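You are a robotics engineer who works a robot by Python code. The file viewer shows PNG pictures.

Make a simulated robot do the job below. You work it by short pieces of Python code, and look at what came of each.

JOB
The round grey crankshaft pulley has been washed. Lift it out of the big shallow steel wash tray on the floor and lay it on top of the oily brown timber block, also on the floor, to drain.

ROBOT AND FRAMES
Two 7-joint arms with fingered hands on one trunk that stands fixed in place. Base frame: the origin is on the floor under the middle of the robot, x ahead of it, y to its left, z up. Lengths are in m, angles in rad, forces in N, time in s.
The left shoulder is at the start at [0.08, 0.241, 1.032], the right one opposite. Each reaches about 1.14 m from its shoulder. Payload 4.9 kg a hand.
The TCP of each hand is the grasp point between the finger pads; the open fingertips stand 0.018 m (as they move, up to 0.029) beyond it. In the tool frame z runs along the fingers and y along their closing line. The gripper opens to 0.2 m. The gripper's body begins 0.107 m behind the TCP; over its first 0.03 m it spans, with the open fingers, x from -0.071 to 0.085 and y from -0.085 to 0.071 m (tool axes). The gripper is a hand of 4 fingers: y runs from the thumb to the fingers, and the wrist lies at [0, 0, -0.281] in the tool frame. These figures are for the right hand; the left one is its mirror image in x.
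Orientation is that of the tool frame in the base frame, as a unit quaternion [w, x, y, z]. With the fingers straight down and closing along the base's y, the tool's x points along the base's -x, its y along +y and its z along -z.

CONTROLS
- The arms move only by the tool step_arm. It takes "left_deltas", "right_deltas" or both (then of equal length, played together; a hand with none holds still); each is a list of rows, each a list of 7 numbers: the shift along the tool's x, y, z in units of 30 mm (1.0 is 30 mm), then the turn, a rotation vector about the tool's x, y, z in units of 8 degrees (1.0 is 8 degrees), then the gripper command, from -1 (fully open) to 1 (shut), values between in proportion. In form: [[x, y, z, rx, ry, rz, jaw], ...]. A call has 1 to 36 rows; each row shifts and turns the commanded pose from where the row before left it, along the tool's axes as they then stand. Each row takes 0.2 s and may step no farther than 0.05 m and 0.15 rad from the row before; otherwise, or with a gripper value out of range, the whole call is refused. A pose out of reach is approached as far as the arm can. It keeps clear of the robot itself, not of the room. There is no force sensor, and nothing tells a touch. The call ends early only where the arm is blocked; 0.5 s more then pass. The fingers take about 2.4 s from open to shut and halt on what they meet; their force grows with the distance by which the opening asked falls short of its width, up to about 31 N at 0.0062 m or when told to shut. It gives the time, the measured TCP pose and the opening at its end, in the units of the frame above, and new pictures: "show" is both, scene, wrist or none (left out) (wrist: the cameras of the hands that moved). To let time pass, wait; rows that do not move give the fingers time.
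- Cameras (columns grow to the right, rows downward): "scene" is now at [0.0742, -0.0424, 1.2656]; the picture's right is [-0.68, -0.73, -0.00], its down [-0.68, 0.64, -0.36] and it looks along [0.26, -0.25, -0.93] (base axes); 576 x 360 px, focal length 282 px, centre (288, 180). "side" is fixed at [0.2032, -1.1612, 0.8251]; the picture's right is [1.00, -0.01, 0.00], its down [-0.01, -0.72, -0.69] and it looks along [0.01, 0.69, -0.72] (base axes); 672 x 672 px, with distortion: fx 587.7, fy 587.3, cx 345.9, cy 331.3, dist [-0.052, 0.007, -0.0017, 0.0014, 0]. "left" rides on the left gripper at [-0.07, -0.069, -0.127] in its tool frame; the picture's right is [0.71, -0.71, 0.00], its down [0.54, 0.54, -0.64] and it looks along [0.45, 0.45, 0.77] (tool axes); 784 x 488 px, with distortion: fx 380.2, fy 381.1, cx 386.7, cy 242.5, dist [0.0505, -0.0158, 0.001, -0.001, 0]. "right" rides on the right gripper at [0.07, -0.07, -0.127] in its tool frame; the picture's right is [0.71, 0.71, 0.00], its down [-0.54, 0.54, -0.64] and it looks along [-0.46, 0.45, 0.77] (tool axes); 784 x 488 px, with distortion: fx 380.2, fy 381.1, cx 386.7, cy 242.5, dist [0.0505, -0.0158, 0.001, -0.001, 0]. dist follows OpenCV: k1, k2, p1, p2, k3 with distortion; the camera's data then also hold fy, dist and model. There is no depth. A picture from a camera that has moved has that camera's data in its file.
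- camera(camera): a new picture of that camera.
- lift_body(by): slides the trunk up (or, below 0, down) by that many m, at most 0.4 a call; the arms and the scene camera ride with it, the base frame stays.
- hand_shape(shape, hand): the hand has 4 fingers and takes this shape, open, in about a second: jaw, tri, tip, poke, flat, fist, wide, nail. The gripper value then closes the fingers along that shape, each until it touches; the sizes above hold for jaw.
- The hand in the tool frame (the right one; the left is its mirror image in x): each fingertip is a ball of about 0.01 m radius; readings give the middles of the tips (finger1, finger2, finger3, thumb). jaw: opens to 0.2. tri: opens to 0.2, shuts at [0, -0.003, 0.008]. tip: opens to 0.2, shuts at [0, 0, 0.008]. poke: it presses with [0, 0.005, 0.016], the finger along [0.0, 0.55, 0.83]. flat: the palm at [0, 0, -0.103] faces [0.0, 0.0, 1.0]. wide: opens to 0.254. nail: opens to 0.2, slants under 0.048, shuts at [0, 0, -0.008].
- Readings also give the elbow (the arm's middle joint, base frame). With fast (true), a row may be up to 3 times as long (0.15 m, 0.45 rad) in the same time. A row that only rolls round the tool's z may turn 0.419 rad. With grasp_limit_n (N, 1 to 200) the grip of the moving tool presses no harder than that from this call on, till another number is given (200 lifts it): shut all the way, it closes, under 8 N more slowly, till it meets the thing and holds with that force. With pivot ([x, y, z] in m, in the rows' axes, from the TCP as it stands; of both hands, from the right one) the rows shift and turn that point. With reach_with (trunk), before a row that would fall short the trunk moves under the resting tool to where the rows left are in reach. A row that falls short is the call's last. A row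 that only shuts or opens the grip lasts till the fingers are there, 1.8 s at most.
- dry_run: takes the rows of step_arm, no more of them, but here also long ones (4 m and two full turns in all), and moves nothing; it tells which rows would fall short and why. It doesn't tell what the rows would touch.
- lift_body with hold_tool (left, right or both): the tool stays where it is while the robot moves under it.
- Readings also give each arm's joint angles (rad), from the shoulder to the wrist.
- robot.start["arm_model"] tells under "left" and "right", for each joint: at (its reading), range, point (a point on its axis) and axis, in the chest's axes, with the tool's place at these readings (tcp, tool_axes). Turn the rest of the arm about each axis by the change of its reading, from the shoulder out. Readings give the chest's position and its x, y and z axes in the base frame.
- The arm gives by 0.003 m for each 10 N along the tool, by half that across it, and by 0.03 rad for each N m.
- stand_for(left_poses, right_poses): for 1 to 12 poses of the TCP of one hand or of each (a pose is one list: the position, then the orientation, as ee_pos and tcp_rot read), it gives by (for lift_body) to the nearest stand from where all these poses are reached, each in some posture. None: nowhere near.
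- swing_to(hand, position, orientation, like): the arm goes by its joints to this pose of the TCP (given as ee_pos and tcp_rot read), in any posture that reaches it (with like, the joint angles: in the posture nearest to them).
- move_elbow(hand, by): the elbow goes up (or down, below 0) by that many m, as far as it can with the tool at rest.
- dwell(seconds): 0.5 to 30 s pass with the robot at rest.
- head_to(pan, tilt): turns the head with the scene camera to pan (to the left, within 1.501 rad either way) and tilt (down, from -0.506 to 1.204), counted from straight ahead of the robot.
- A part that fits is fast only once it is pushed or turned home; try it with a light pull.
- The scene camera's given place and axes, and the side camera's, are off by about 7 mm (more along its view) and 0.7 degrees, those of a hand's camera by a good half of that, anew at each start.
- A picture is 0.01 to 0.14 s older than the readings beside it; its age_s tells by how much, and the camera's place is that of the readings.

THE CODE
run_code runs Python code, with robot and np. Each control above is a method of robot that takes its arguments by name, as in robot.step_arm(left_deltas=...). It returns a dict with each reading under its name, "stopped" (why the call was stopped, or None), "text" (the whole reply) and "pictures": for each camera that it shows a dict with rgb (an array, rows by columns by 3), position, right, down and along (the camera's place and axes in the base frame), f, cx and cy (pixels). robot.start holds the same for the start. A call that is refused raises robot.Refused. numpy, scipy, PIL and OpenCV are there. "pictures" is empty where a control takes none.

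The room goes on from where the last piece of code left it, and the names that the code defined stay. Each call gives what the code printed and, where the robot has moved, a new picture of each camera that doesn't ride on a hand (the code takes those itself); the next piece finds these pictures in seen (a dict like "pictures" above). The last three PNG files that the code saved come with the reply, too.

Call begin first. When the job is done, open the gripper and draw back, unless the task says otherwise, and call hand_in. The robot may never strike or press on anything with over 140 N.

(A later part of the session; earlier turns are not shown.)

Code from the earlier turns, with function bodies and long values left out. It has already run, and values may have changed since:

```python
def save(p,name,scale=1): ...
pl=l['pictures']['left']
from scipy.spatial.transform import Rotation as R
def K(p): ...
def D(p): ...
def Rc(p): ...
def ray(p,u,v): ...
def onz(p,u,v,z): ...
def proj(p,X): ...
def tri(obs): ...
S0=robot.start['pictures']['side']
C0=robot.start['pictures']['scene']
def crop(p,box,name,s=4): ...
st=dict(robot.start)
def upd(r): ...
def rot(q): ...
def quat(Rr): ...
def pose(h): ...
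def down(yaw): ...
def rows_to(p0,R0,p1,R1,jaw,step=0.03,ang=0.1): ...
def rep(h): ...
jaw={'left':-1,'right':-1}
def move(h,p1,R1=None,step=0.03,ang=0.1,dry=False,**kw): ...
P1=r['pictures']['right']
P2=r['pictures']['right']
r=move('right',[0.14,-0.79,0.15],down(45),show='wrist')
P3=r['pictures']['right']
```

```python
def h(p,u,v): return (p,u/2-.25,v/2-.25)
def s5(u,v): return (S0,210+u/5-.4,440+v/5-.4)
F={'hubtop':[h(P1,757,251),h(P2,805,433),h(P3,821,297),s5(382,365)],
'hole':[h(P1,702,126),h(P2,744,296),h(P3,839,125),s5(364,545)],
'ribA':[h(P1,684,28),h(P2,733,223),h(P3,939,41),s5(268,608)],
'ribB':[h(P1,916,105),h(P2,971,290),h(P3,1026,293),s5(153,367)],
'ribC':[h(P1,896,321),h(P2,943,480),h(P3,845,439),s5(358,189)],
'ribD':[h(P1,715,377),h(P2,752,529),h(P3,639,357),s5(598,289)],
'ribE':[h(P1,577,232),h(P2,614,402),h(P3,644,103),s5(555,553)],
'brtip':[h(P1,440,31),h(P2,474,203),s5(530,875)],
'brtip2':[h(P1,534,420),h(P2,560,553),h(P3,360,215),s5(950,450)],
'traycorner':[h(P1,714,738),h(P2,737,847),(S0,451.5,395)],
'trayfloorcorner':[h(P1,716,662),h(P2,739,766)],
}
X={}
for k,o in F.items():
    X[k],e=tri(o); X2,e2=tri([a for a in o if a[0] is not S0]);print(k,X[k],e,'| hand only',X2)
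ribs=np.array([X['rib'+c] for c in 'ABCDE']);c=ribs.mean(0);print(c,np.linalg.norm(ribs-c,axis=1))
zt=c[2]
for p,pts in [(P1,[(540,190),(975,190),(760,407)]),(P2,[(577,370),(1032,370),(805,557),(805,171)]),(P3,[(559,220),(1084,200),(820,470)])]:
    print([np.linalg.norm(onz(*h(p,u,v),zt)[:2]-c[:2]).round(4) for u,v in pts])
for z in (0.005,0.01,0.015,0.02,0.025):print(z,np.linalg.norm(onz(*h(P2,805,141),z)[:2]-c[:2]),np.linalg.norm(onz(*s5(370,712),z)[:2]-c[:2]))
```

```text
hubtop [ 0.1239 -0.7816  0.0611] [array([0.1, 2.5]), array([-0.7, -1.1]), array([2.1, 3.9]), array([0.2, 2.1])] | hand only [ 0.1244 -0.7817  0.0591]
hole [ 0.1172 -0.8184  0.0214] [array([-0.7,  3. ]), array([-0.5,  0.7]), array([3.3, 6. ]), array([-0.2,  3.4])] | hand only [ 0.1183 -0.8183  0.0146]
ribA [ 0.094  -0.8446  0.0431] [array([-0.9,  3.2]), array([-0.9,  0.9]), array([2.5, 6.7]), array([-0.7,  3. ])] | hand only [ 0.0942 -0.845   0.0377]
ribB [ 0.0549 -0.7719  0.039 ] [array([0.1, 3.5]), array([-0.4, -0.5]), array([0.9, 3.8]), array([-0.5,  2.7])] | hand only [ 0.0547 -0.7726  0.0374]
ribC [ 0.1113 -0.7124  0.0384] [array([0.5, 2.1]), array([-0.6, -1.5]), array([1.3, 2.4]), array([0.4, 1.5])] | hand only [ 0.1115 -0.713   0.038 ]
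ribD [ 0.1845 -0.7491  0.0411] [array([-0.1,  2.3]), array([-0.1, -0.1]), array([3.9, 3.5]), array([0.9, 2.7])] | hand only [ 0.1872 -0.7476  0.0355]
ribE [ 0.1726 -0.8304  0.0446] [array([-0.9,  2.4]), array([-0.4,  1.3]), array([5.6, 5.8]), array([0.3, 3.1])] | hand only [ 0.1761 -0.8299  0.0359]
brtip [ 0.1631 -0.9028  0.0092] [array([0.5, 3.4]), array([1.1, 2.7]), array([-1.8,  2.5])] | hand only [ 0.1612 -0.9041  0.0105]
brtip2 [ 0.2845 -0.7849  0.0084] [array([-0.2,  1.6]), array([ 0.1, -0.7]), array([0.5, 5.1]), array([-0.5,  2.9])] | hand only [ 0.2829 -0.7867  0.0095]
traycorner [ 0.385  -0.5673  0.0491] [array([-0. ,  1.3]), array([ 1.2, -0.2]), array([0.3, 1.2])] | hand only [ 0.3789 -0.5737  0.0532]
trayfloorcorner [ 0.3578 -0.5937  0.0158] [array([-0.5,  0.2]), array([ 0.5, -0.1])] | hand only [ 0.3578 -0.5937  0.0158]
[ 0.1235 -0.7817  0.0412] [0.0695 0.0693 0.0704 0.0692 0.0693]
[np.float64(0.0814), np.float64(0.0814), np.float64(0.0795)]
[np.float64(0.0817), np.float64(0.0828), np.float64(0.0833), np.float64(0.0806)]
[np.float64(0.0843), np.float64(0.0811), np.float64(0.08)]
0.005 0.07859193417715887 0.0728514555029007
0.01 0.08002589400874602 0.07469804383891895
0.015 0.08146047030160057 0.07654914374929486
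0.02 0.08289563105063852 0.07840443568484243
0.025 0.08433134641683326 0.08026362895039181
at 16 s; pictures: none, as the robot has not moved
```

```python
from scipy.optimize import least_squares
def adj(p,x):
    q=dict(p);M=Rc(p);q['position']=p['position']+M@x[:3];M2=M@R.from_rotvec(x[3:]).as_matrix()
    q['right'],q['down'],q['along']=M2.T;return q
keys=list(F)
def res(x):
    out=[x[:3]/0.003,x[3:6]/0.005,x[6:9]/0.006,x[9:12]/0.009]
    for i,k in enumerate(keys):
        for p,u,v in F[k]:
            q=adj(p,x[6:12] if p is S0 else x[:6])
            out.append((proj(q,x[12+3*i:15+3*i])[0]-[u,v])/(0.7 if k[:3] in('rib','hub','hol') else 1.5))
    return np.concatenate(out)
x0=np.concatenate([np.zeros(12)]+[X[k] for k in keys])
s=least_squares(res,x0,x_scale=0.01);x=s.x
print(x[:12],np.sqrt(np.mean(s.fun**2)))
for i,k in enumerate(keys):X[k]=x[12+3*i:15+3*i];print(k,X[k])
xh,xs=x[:6],x[6:12]
ribs=np.array([X['rib'+c] for c in 'ABCDE']);c=ribs.mean(0);print(c,np.linalg.norm(ribs-c,axis=1))
zt=c[2]
for p,pts in [(P1,[(540,190),(975,190),(760,407)]),(P2,[(577,370),(1032,370),(805,557),(805,171)]),(P3,[(559,220),(1084,200),(820,470)])]:
    print([np.linalg.norm(onz(*h(adj(p,xh),u,v),zt)[:2]-c[:2]).round(4) for u,v in pts])
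for z in (0.005,0.01,0.015,0.02,0.025):print(z,np.linalg.norm(onz(*h(adj(P2,xh),805,141),z)[:2]-c[:2]),np.linalg.norm(onz(adj(S0,xs),*s5(370,712)[1:],z)[:2]-c[:2]))
print('bracket edge',[onz(*h(adj(P1,xh),u,v),0.015)-c for u,v in[(440,31),(470,70),(500,170),(535,270),(552,390)]])
move('right',[0.124,-0.782,0.15],down(0))
for z in (0.04,0.03,0.022):
    move('right',[c[0],c[1],z],down(0),dry=True)
```

```text
[ 0.0001  0.0056  0.0043 -0.003  -0.0027 -0.0035  0.0018 -0.0006  0.0019
  0.0001  0.0007 -0.0001] 0.5170050993863308
hubtop [ 0.1265 -0.7801  0.0693]
hole [ 0.1206 -0.8153  0.0273]
ribA [ 0.0977 -0.8408  0.0486]
ribB [ 0.0597 -0.7711  0.0477]
ribC [ 0.1141 -0.7141  0.0489]
ribD [ 0.1862 -0.7478  0.0482]
ribE [ 0.1754 -0.8265  0.0489]
brtip [ 0.1678 -0.8992  0.0112]
brtip2 [ 0.2833 -0.7823  0.0157]
traycorner [ 0.3858 -0.5677  0.0543]
trayfloorcorner [ 0.3633 -0.5892  0.0181]
[ 0.1266 -0.7801  0.0485] [0.0673 0.0676 0.0671 0.0677 0.0674]
[np.float64(0.079), np.float64(0.0793), np.float64(0.0798)]
[np.float64(0.0795), np.float64(0.0804), np.float64(0.0813), np.float64(0.0784)]
[np.float64(0.0794), np.float64(0.0797), np.float64(0.081)]
0.005 0.0739453783978589 0.07298827809026402
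0.01 0.07539500815105478 0.07483050231841151
0.015 0.07684519636670849 0.0766774282132285
0.02 0.07829591201348668 0.07852872403833361
0.025 0.07974712630718798 0.08038408786760966
bracket edge [array([ 0.0396, -0.1185, -0.0335]), array([ 0.043 , -0.1049, -0.0335]), array([ 0.0658, -0.0786, -0.0335]), array([ 0.0913, -0.0459, -0.0335]), array([ 0.1375, -0.0058, -0.0335])]
right t 17.9 pos [ 0.1238 -0.7824  0.1506] rot [-0.003, 0.0, 1.0, 0.001] w 0.1999 stopped None 
  q [-0.979, -0.96, 1.023, 1.129, 1.119, -0.89, -2.264] elbow [-0.088, -0.5539, 0.71] chest [0.0004, -0.0024, 0.982]
every row is in reach
right fingertips at the last pose, as now bent (base frame): [[0.019, -0.779, 0.033], [0.128, -0.67, 0.033], [0.237, -0.779, 0.034], [0.128, -0.889, 0.034]]
every row is in reach
right fingertips at the last pose, as now bent (base frame): [[0.019, -0.779, 0.023], [0.128, -0.67, 0.023], [0.237, -0.779, 0.024], [0.128, -0.889, 0.023]]
every row is in reach
right fingertips at the last pose, as now bent (base frame): [[0.019, -0.779, 0.015], [0.128, -0.67, 0.015], [0.237, -0.779, 0.016], [0.128, -0.889, 0.015]]
at 18 s; pictures: scene, side
```

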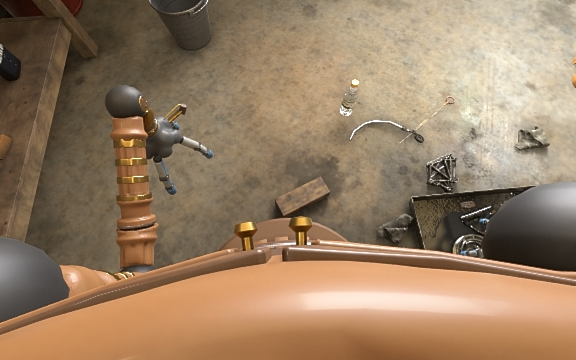

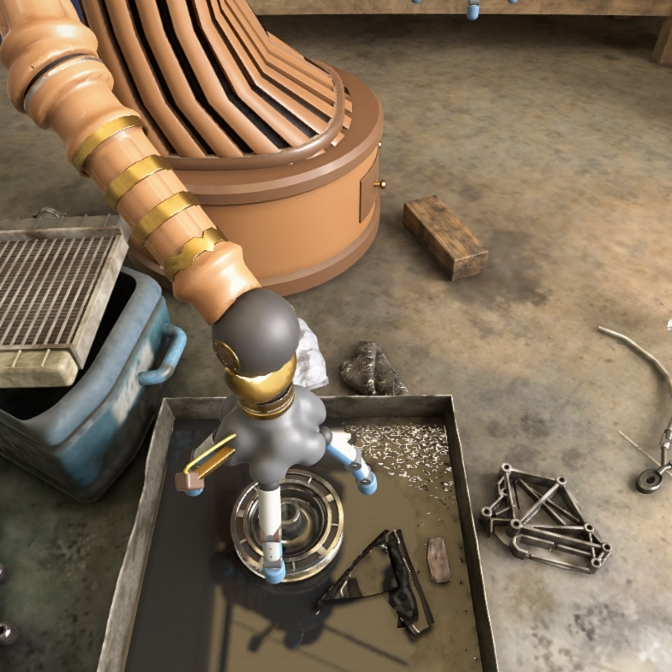

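```python
Sa=adj(S0,xs);C2=seen['scene']
def b7(u,v): return (Sa,380+u/7-.43,170+v/7-.43)
def c8(u,v): return (C0,200+u/8-.44,150+v/8-.44)
cor=[tri([b7(172,232),c8(303,688),(pl,447,169)]),tri([b7(392,175),c8(172,626),(pl,385,145)]),tri([b7(758,567),c8(368,266)]),tri([b7(524,634),c8(494,323)])]
for a in cor:print(a)
print('floor corners',onz(*b7(503,780),0),onz(*b7(160,365),0))
for z in (0.05,0.055,0.06):
    B=np.array([onz(*b7(u,v),z) for u,v in[(172,232),(392,175),(758,567),(524,634)]]);print(z,B.mean(0),B[3],B[0])
print('knob',tri([(Sa,382,184),(pl,554,210)]),tri([(Sa,380,145),(pl,426,294)]))
print('base',[np.linalg.norm(onz(pl,u,v,0.0)[:2]) for u,v in[(450,197),(550,138),(405,260)]])
def path(h,wps,j=None,step=0.03,ang=0.1):
    p0,R0=pose(h);rows=[]
    for p1,R1 in wps:
        rows+=rows_to(p0,R0,p1,R1,jaw[h] if j is None else j,step,ang);p0,R0=np.array(p1),R1
    return rows
for yaw in (-22,23,45,68):
    rows=path('right',[([0.127,-0.78,0.22],down(5)),([0.42,-0.5,0.22],down(yaw/2)),([0.43,-0.104,0.22],down(yaw)),([0.43,-0.104,0.085],down(yaw))],step=0.045)
    print(yaw,len(rows),robot.dry_run(right_deltas=rows)['text'])
```

```text
(array([ 0.3625, -0.0244,  0.0685]), [array([ 5.4, -1.9]), array([0.9, 2.9]), array([ 4.5, -3.6])])
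(array([0.4354, 0.0043, 0.0721]), [array([ 4.7, -2.2]), array([1. , 2.5]), array([ 3.2, -4. ])])
(array([ 0.5195, -0.2067,  0.0731]), [array([ 5.8, -1.7]), array([1.7, 2.1])])
(array([ 0.446 , -0.2367,  0.0722]), [array([ 5.8, -1.5]), array([1.8, 2. ])])
floor corners [ 0.4396 -0.2224  0.    ] [ 0.3521 -0.0088  0.    ]
0.05 [ 0.4348 -0.0929  0.05  ] [ 0.4404 -0.2141  0.05  ] [ 0.353 -0.004  0.05 ]
0.055 [ 0.4333 -0.0998  0.055 ] [ 0.4389 -0.2202  0.055 ] [ 0.352  -0.0115  0.055 ]
0.06 [ 0.4318 -0.1067  0.06  ] [ 0.4374 -0.2263  0.06  ] [ 0.3511 -0.019   0.06  ]
knob (array([ 0.2938, -0.0838,  0.1489]), [array([0.4, 0.5]), array([0.2, 1.4])]) (array([0.2964, 0.0806, 0.1518]), [array([-0.3, -0.6]), array([-0. , -1.2])])
base [np.float64(0.29031331137717303), np.float64(0.2938018885006865), np.float64(0.2904682086099675)]
-22 25 every row is in reach
right fingertips at the last pose, as now bent (base frame): [[0.33, -0.062, 0.078], [0.472, -0.002, 0.079], [0.532, -0.144, 0.079], [0.39, -0.205, 0.079]]
23 25 every row is in reach
right fingertips at the last pose, as now bent (base frame): [[0.331, -0.146, 0.078], [0.388, -0.003, 0.078], [0.531, -0.06, 0.079], [0.474, -0.204, 0.079]]
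45 25 every row is in reach
right fingertips at the last pose, as now bent (base frame): [[0.354, -0.18, 0.078], [0.354, -0.026, 0.078], [0.508, -0.026, 0.079], [0.509, -0.181, 0.079]]
68 25 every row is in reach
right fingertips at the last pose, as now bent (base frame): [[0.39, -0.204, 0.079], [0.33, -0.062, 0.078], [0.472, -0.002, 0.079], [0.533, -0.144, 0.079]]
at 18 s; pictures: scene, side
```

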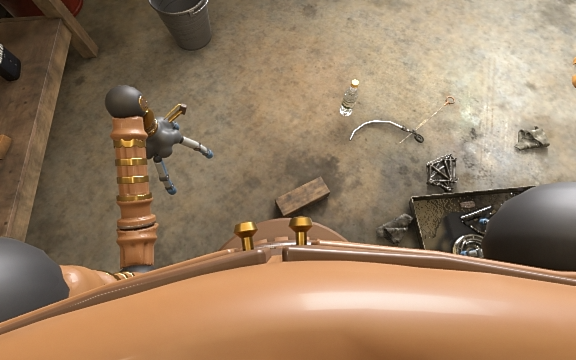

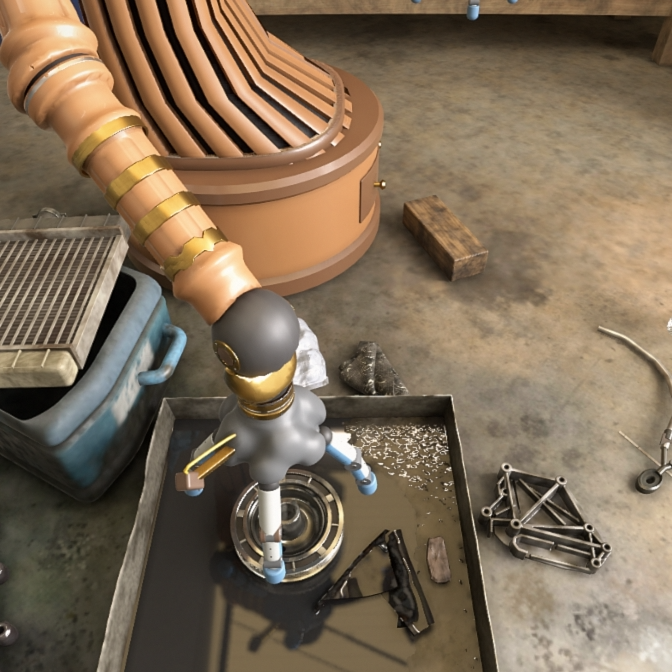

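```python
def run(h,wps,step=0.03,ang=0.1,**kw):
    rows=path(h,wps,step=step,ang=ang);r=upd(robot.step_arm(**{h+'_deltas':rows},**kw));rep(h);return r
r=run('right',[([0.127,-0.78,0.22],down(5)),([0.42,-0.5,0.22],down(30)),([0.47,-0.2,0.2],down(60))],step=0.04,show='wrist')
Q1=r['pictures']['right'];save(Q1,'a.png',2)
r=move('right',[0.50,-0.10,0.2],down(130),show='wrist')
Q2=r['pictures']['right'];save(Q2,'b.png',2)
```

```text
right t 22.7 pos [ 0.4705 -0.1992  0.2029] rot [0.002, -0.5, 0.866, -0.001] w 0.1999 stopped None 
  q [-1.578, -0.424, 1.016, 1.693, 0.356, -1.461, -2.053] elbow [0.1168, -0.4045, 0.564] chest [0.0028, -0.0005, 0.981]
right t 25.3 pos [ 0.4943 -0.1165  0.1998] rot [0.001, 0.854, -0.52, 0.0] w 0.1999 stopped None 
  q [-1.861, -0.295, 1.243, 1.597, 0.278, -1.499, -3.007] elbow [0.1502, -0.3415, 0.5519] chest [0.003, -0.0001, 0.9815]
at 25 s; pictures: scene, side, a.png, b.png
```

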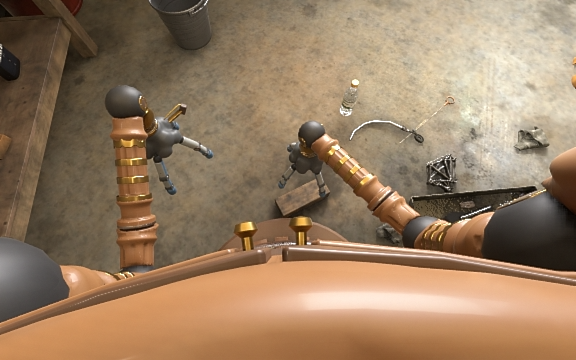

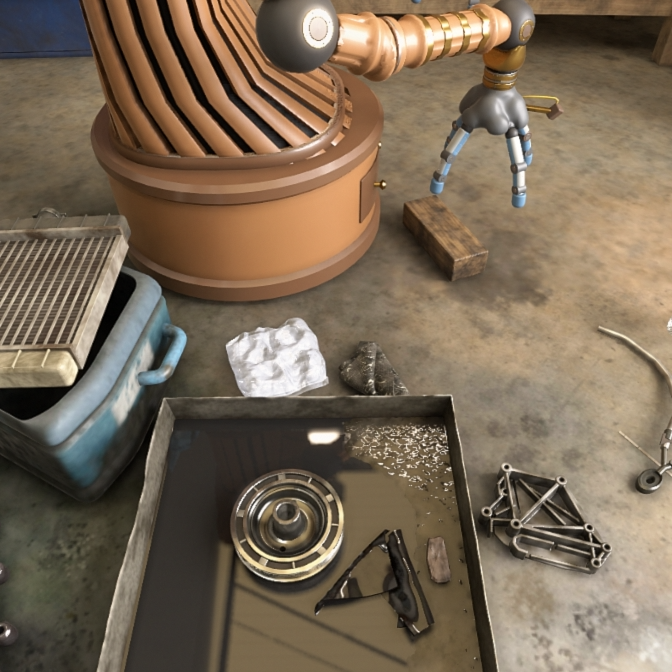

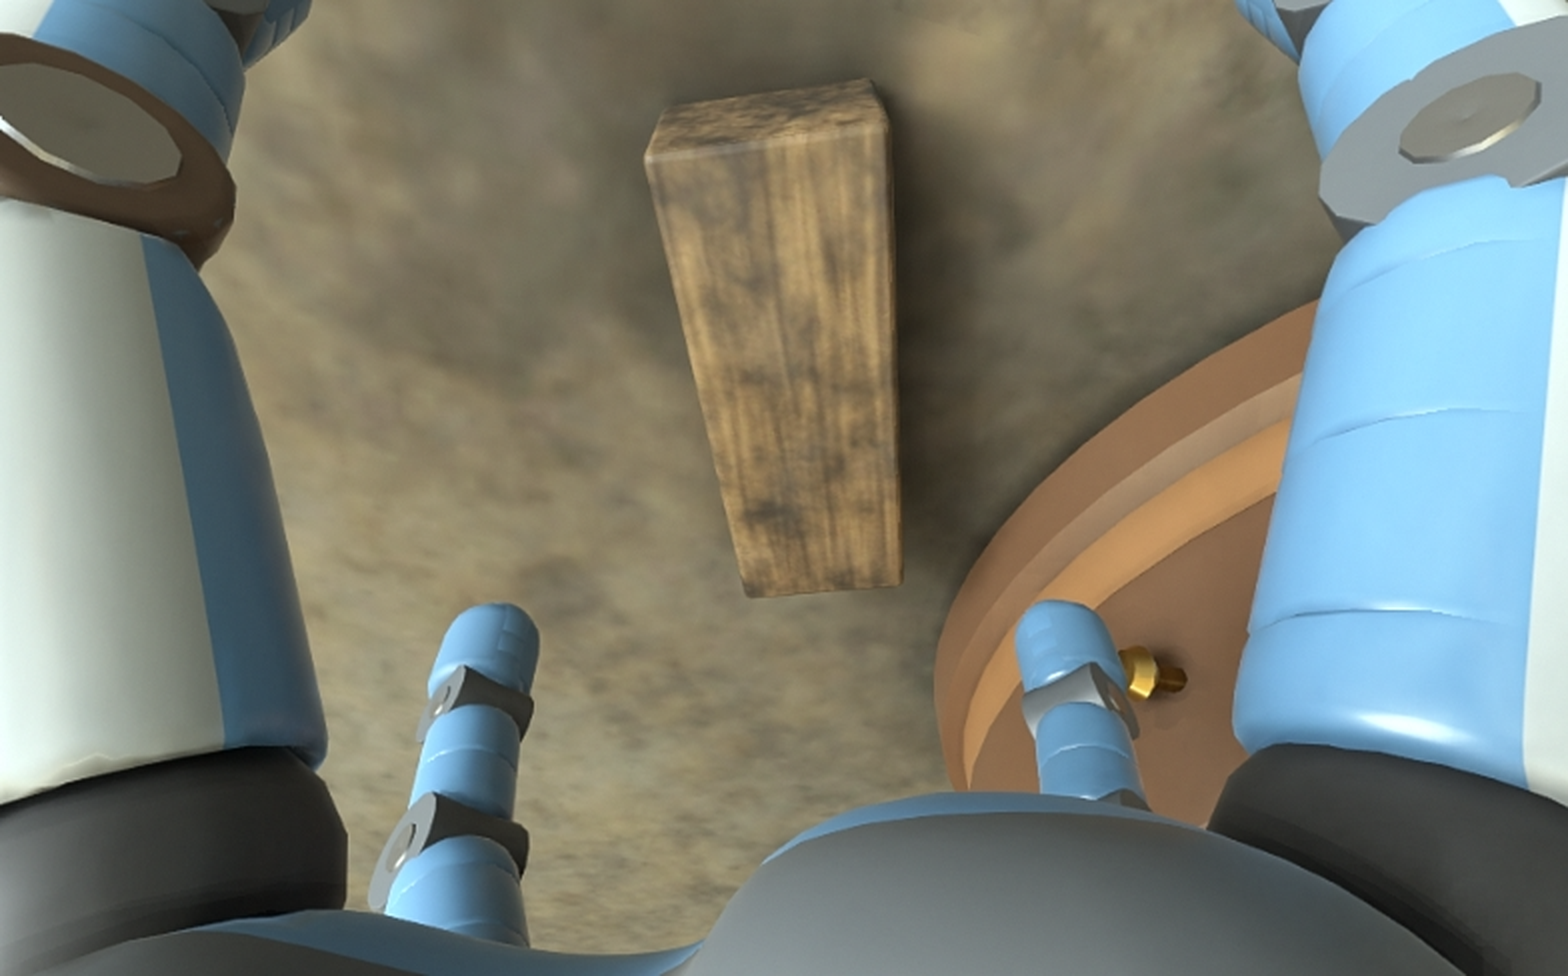

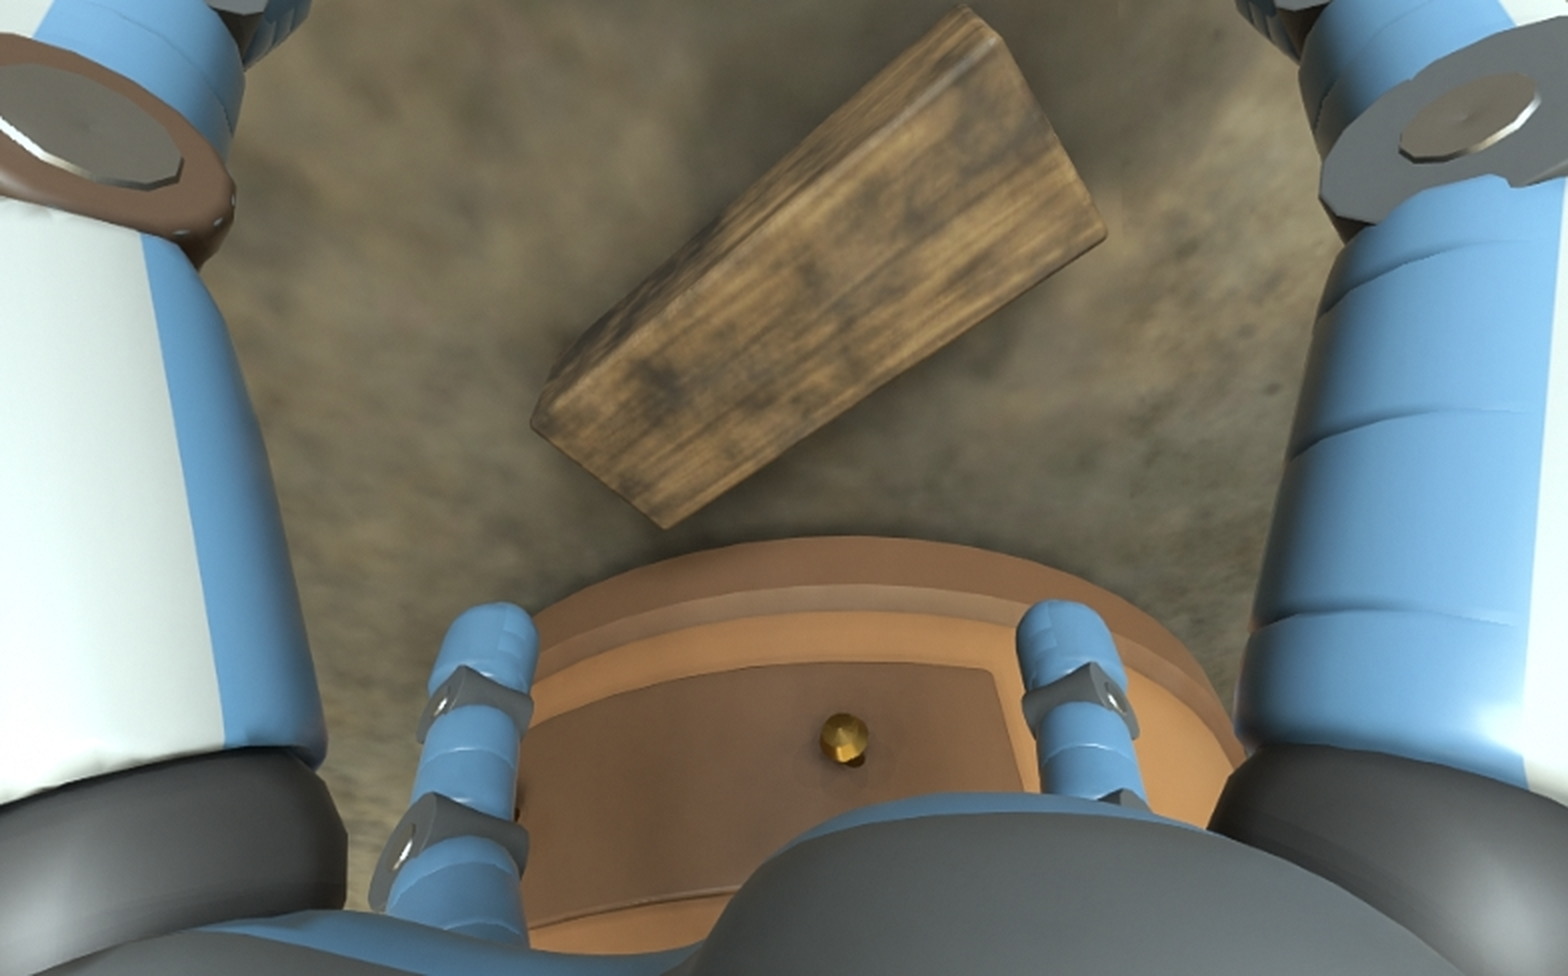

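```python
print(r['text'])
def s7(u,v): return (S0,380+u/7-.43,170+v/7-.43)
F['b0']=[s7(172,232),h(Q1,903,585),h(Q2,666,529)]
F['b1']=[s7(392,175),h(Q1,747,598),h(Q2,531,425)]
F['b2']=[s7(758,567),h(Q1,645,160),h(Q2,1000,39)]
F['b3']=[s7(524,634),h(Q1,887,123),h(Q2,1108,235)]
F['bf3']=[s7(503,780),h(Q1,869,78)]
F['bf2']=[h(Q1,664,107),h(Q2,964,4)]
F['knob']=[(S0,382,184),h(Q1,1135,673),h(Q2,843,738)]
keys=list(F)
for k in keys:
    if k not in X: X[k]=tri(F[k])[0];print(k,tri(F[k]))
x0=np.concatenate([xh,xs]+[X[k] for k in keys])
def res2(x):
    return np.concatenate([res(x),[x[12+3*keys.index(k)+2]/0.003 for k in('bf3','bf2')]])
s=least_squares(res2,x0,x_scale=0.01);x=s.x
print(x[:12],np.sqrt(np.mean(s.fun**2)))
for i,k in enumerate(keys):X[k]=x[12+3*i:15+3*i];print(k,X[k])
xh,xs=x[:6],x[6:12];Sa=adj(S0,xs)
c=np.array([X['rib'+c] for c in 'ABCDE']).mean(0)
B=np.array([X['b%d'%i] for i in range(4)]);bc=B.mean(0);ax=(B[0]+B[1]-B[2]-B[3])/2
print('pulley',c,'block',bc,np.linalg.norm(ax),np.degrees(np.arctan2(ax[1],ax[0])),np.linalg.norm(B[0]-B[1]))
```

```text
time_s: 25.3
left_ee_pos: [0.5002, 0.3211, 0.3992]
left_tcp_rot: [0.0, 0.0, 1.0, 0.0]
left_gripper_width: 0.2
left_shape: jaw
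left_fingertips: [[-0.1105, -0.0004, 0.0079], [0.0002, 0.11, 0.0083], [0.11, -0.0006, 0.0078], [0.0003, -0.1106, 0.0081]]
left_joint angles: [-1.407, -0.197, 1.457, 2.042, 0.215, -2.007, 1.614]
left_elbow: [0.1088, 0.3307, 0.5433]
right_ee_pos: [0.4943, -0.1165, 0.1998]
right_tcp_rot: [0.001, 0.854, -0.52, 0.0]
right_gripper_width: 0.1999
right_shape: jaw
right_fingertips: [[0.1089, -0.0001, 0.0083], [0.0, 0.1082, 0.0084], [-0.1092, 0.0, 0.0083], [0.0001, -0.1102, 0.008]]
right_joint angles: [-1.861, -0.295, 1.243, 1.597, 0.278, -1.499, -3.007]
right_elbow: [0.1502, -0.3415, 0.5519]
right hand out of reach, approached as far as the arm can: row 11 (row 11: joint 1, 7 at its end (1 is at the shoulder); short by 0.003 m and 0.035 rad)
right joints allow a turn about the tool's z of: [6.283, 0.0]
trunk travel left (down, up): [0.0, 0.84]
chest position: [0.003, -0.0001, 0.9815]
chest axes: [[1.0, -0.0001, -0.0027], [0.0001, 1.0, -0.0003], [0.0027, 0.0003, 1.0]]
head pan, tilt: [-0.098, 1.201]
b0 (array([ 0.3514, -0.0167,  0.0511]), [array([0.8, 2.5]), array([-1.1,  2.6]), array([-0.3,  4. ])])
b1 (array([0.4287, 0.0157, 0.0512]), [array([1.2, 2.6]), array([-0.3,  3. ]), array([-0.7,  4.3])])
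b2 (array([ 0.5157, -0.1997,  0.058 ]), [array([3.1, 1.8]), array([1.2, 4.9]), array([-0.1,  9.8])])
b3 (array([ 0.4405, -0.2308,  0.0564]), [array([2.7, 2.5]), array([-0.9,  6.4]), array([0.6, 7.6])])
bf3 (array([ 0.4392, -0.2345,  0.007 ]), [array([2.1, 1. ]), array([4.7, 4.9])])
bf2 (array([ 0.5187, -0.2019, -0.0119]), [array([-0.6, -0.7]), array([-0.4,  1.1])])
knob (array([ 0.2921, -0.0855,  0.1442]), [array([0.7, 2.8]), array([0.1, 3.8]), array([-0.8,  3.6])])
[ 0.0001  0.0051  0.0051 -0.0021 -0.0023 -0.0022  0.0004 -0.0016  0.0022
 -0.0019  0.0033  0.0026] 0.470166287352831
hubtop [ 0.1264 -0.7801  0.0682]
hole [ 0.1205 -0.8153  0.0262]
ribA [ 0.0975 -0.8408  0.0476]
ribB [ 0.0595 -0.771   0.0466]
ribC [ 0.1141 -0.714   0.0477]
ribD [ 0.1862 -0.7477  0.0468]
ribE [ 0.1753 -0.8265  0.0476]
brtip [ 0.1675 -0.8992  0.01  ]
brtip2 [ 0.2835 -0.7823  0.0139]
traycorner [ 0.3869 -0.5672  0.0522]
trayfloorcorner [ 0.3632 -0.5894  0.0167]
b0 [ 0.3537 -0.0187  0.0567]
b1 [0.4297 0.0115 0.0583]
b2 [ 0.515  -0.1964  0.0609]
b3 [ 0.4402 -0.2271  0.057 ]
bf3 [ 0.4416 -0.2277  0.0004]
bf2 [ 0.5154 -0.197   0.0006]
knob [ 0.2968 -0.0862  0.1476]
pulley [ 0.1265 -0.78    0.0472] block [ 0.4346 -0.1077  0.0582] 0.22521740031014043 112.43349740732914 0.08180243153667198
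at 25 s; pictures: none, as the robot has not moved
```

```python
r=run('right',[([0.47,-0.22,0.22],down(60)),([0.42,-0.5,0.22],down(30)),([0.127,-0.78,0.20],down(5))],step=0.04)
r=move('right',[c[0],c[1],0.12],down(5))
def grip(h,j,n=1,**kw):
    jaw[h]=j
    r=upd(robot.step_arm(**{h+'_deltas':[[0,0,0,0,0,0,j]]*n},**kw));rep(h);print(np.array(st[h+'_fingertips']));return r
grip('right',-0.55,3)
r=grip('right',-0.95,3,show='wrist')
save(r['pictures']['right'],'a.png',2)
```

```text
right t 31.8 pos [ 0.1253 -0.7819  0.1964] rot [0.003, -0.046, 0.999, 0.002] w 0.1999 stopped None 
  q [-0.784, -0.761, 1.347, 1.279, 0.81, -1.204, -2.501] elbow [-0.1055, -0.4852, 0.6518] chest [0.0012, -0.0026, 0.9825]
right t 32.8 pos [ 0.1292 -0.7797  0.1199] rot [0.001, -0.042, 0.999, 0.0] w 0.1999 stopped None 
  q [-0.922, -0.703, 1.379, 1.012, 0.829, -1.033, -2.562] elbow [-0.0611, -0.4902, 0.6337] chest [0.0013, -0.0027, 0.9825]
right t 34.5 pos [ 0.1293 -0.7796  0.12  ] rot [0.001, -0.042, 0.999, -0.001] w 0.1538 stopped None 
  q [-0.92, -0.702, 1.377, 1.016, 0.826, -1.033, -2.559] elbow [-0.0582, -0.4892, 0.638] chest [0.0013, -0.0026, 0.9825]
[[ 0.0873 -0.0004  0.0072]
 [ 0.0009  0.0882  0.0078]
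 [-0.0881 -0.0003  0.0084]
 [-0.0002 -0.087   0.0075]]
right t 36.1 pos [ 0.1293 -0.7796  0.12  ] rot [0.001, -0.042, 0.999, -0.001] w 0.1942 stopped None 
  q [-0.918, -0.702, 1.377, 1.016, 0.826, -1.033, -2.559] elbow [-0.0582, -0.4892, 0.638] chest [0.0013, -0.0026, 0.9825]
[[ 0.1081 -0.0002  0.0076]
 [ 0.0002  0.1084  0.0078]
 [-0.1076 -0.0001  0.0076]
 [-0.0002 -0.1072  0.0083]]
at 36 s; pictures: scene, side, a.png
```

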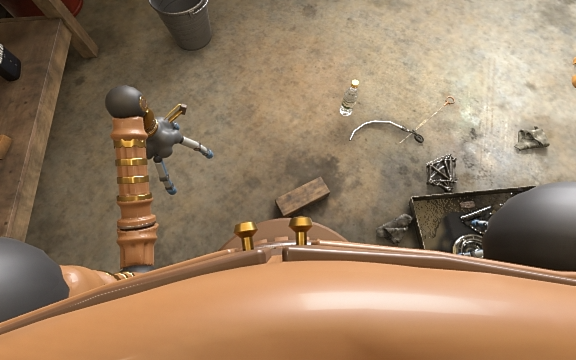

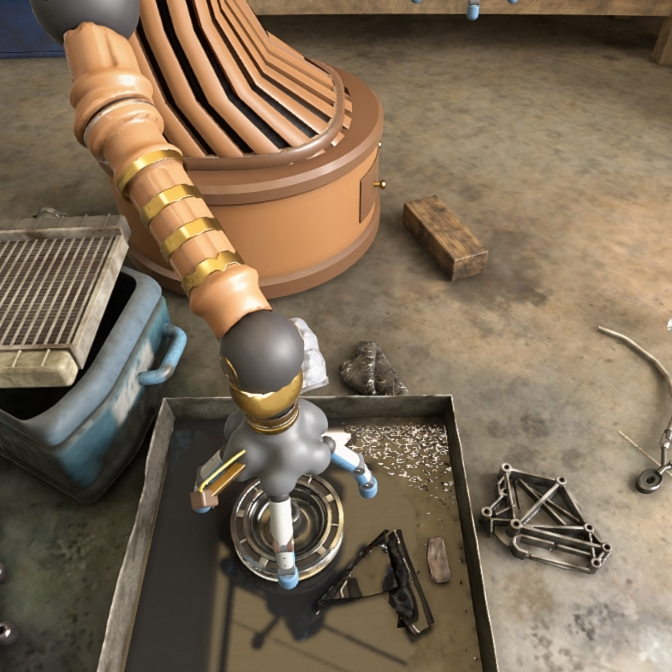

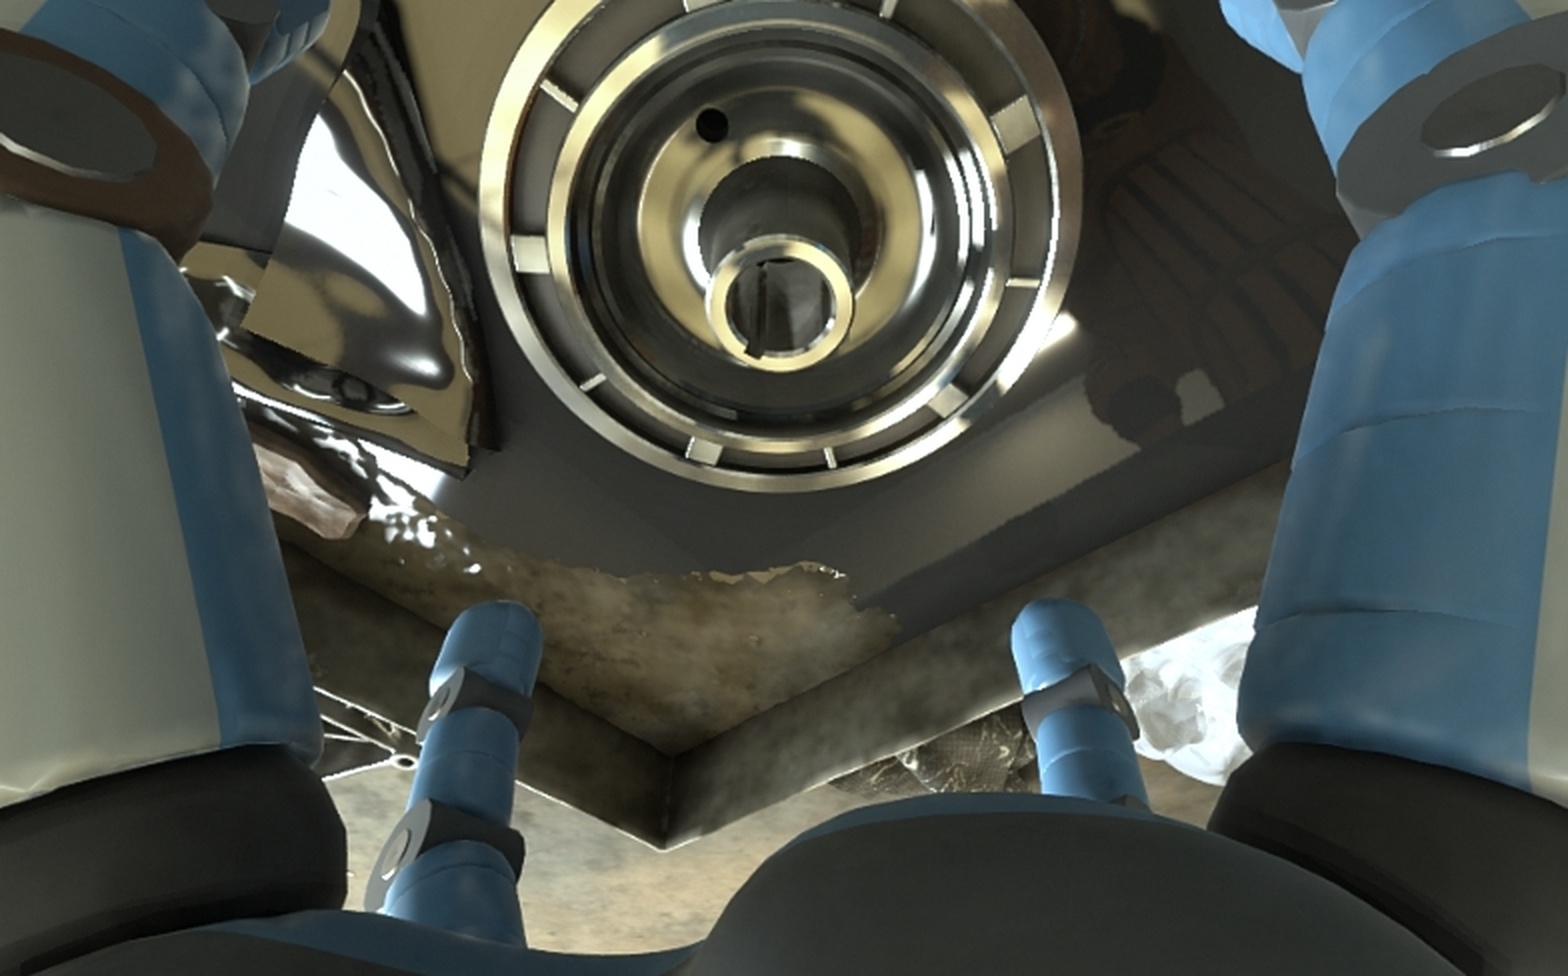

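```python
Pa=adj(r['pictures']['right'],xh)
print('hub now',onz(*h(Pa,780,303),0.068))
r=move('right',[c[0],c[1],0.07],down(5),step=0.015)
r=move('right',[c[0],c[1],0.039],down(5),step=0.008,show='both')
save(r['pictures']['right'],'a.png',2)
sd=robot.camera(camera='side')['pictures']['side'];crop(sd,(170,400,440,660),'b.png',4)
```

```text
hub now [ 0.1257 -0.7802  0.068 ]
right t 37.4 pos [ 0.1252 -0.7809  0.0689] rot [-0.003, -0.046, 0.999, 0.002] w 0.1942 stopped None 
  q [-1.094, -0.674, 1.449, 0.745, 0.913, -0.899, -2.665] elbow [-0.007, -0.5051, 0.631] chest [0.0016, -0.0027, 0.9825]
right t 38.5 pos [ 0.1272 -0.7802  0.039 ] rot [0.001, -0.041, 0.999, -0.003] w 0.1942 stopped None 
  q [-1.255, -0.654, 1.532, 0.52, 1.019, -0.789, -2.772] elbow [0.0353, -0.5099, 0.6272] chest [0.0017, -0.0027, 0.9825]
at 39 s; pictures: scene, side, a.png, b.png
```

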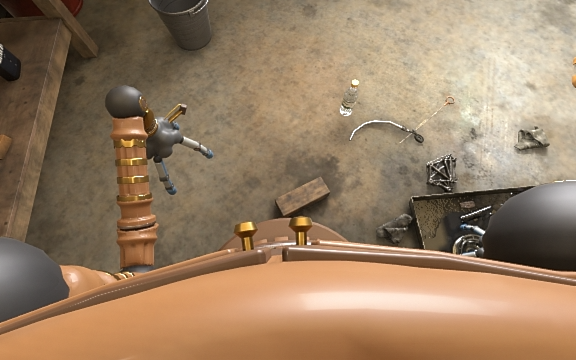

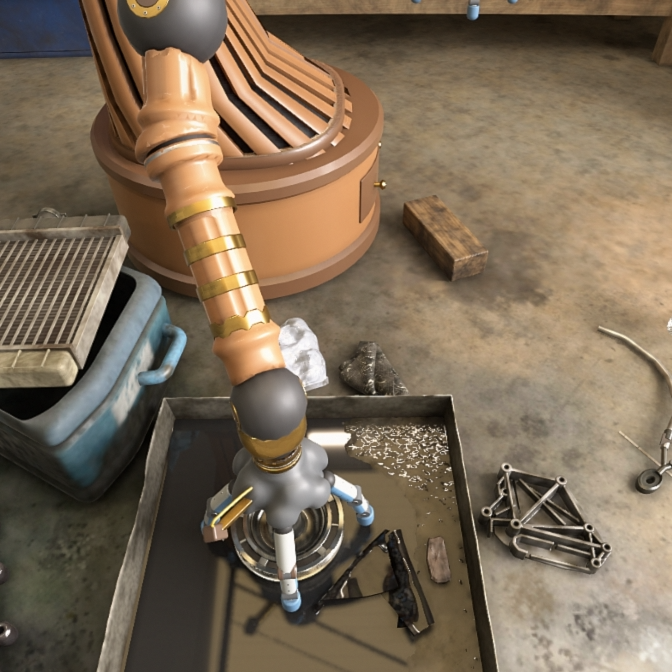

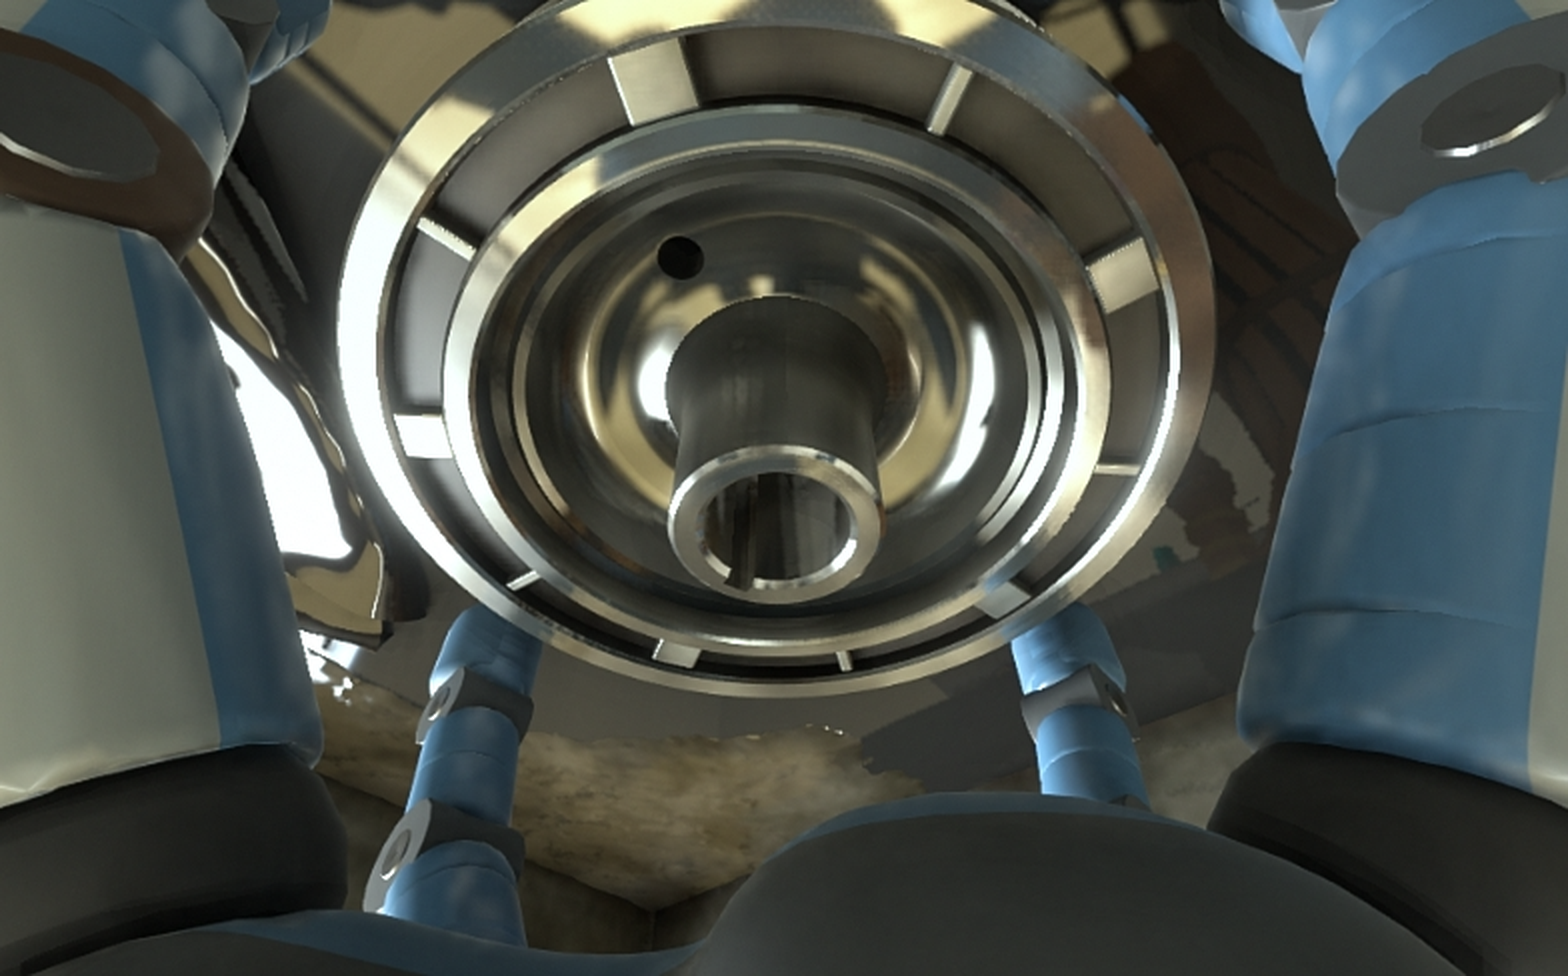

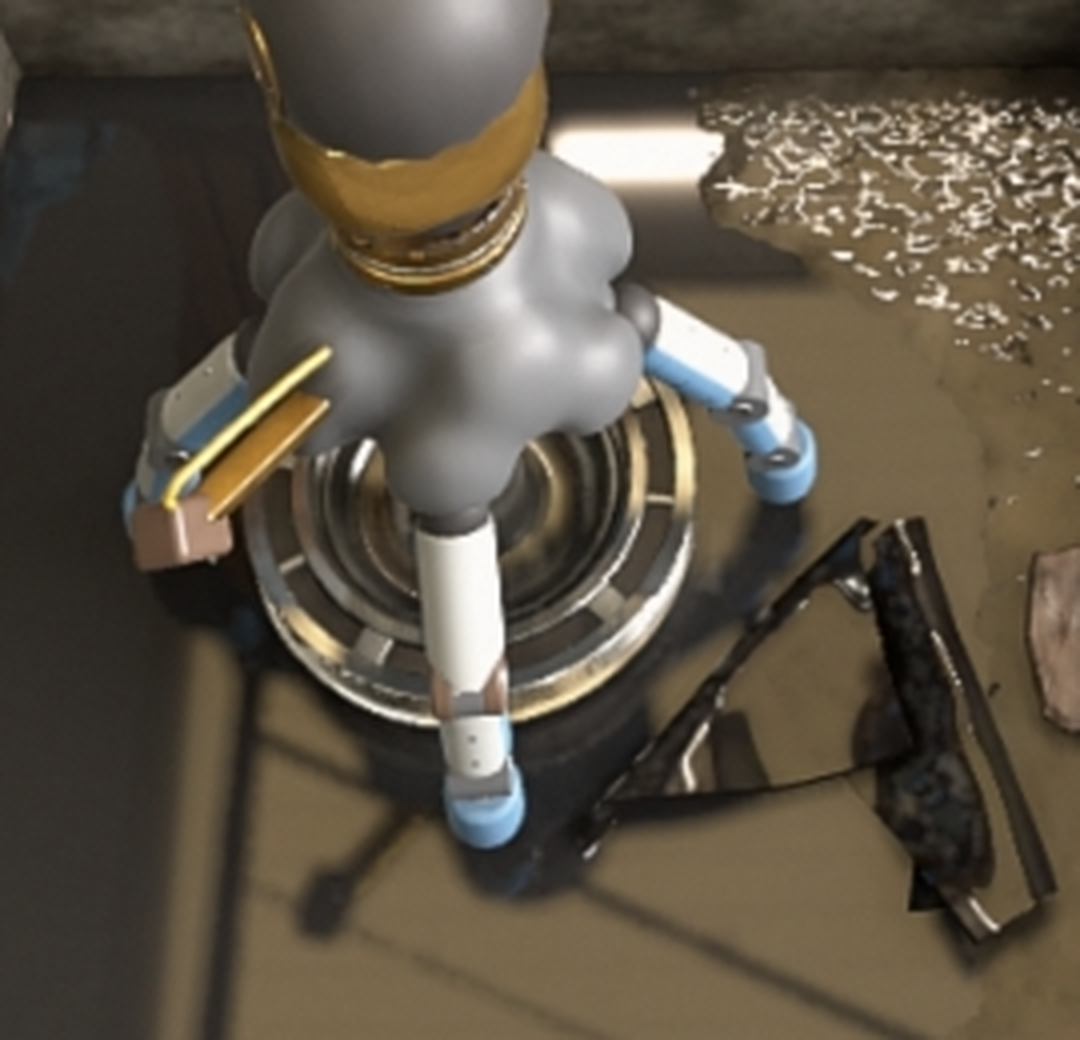

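```python
grip('right',-0.68,2)
r=grip('right',1,3,show='wrist')
G0=r['pictures']['right'];save(G0,'a.png',1);pG,RG=pose('right')
r=move('right',pG+[0,0,0.02],step=0.005,show='wrist');print(np.array(st['right_fingertips']))
G1=r['pictures']['right'];save(G1,'b.png',1)
sd=robot.camera(camera='side')['pictures']['side'];crop(sd,(170,400,440,660),'c.png',4)
```

```text
right t 40.0 pos [ 0.1272 -0.7803  0.0391] rot [0.001, -0.042, 0.999, -0.003] w 0.166 stopped None 
  q [-1.253, -0.654, 1.531, 0.522, 1.016, -0.789, -2.768] elbow [0.0353, -0.5099, 0.6272] chest [0.0016, -0.0027, 0.9825]
[[ 0.0933 -0.0001  0.0084]
 [-0.0002  0.0941  0.0078]
 [-0.0931 -0.0002  0.0078]
 [ 0.0002 -0.0941  0.0082]]
right t 41.4 pos [ 0.1272 -0.7798  0.039 ] rot [0.0, -0.04, 0.999, -0.003] w 0.1517 stopped None 
  q [-1.251, -0.653, 1.529, 0.525, 1.014, -0.789, -2.763] elbow [0.0339, -0.5094, 0.6293] chest [0.0016, -0.0026, 0.9825]
[[ 0.087  -0.0012  0.0078]
 [ 0.0001  0.0864  0.0084]
 [-0.0862  0.0004  0.0079]
 [-0.001  -0.087   0.0083]]
right t 42.6 pos [ 0.127  -0.7787  0.0552] rot [0.0, -0.04, 0.999, -0.002] w 0.151 stopped None 
  q [-1.14, -0.665, 1.464, 0.677, 0.942, -0.852, -2.683] elbow [0.0046, -0.5049, 0.628] chest [0.0019, -0.0027, 0.9835]
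[[ 0.0859  0.0009  0.0077]
 [ 0.0004  0.0843  0.0089]
 [-0.0847 -0.0002  0.0075]
 [-0.001  -0.087   0.0083]]
at 43 s; pictures: scene, side, a.png, b.png, c.png
```

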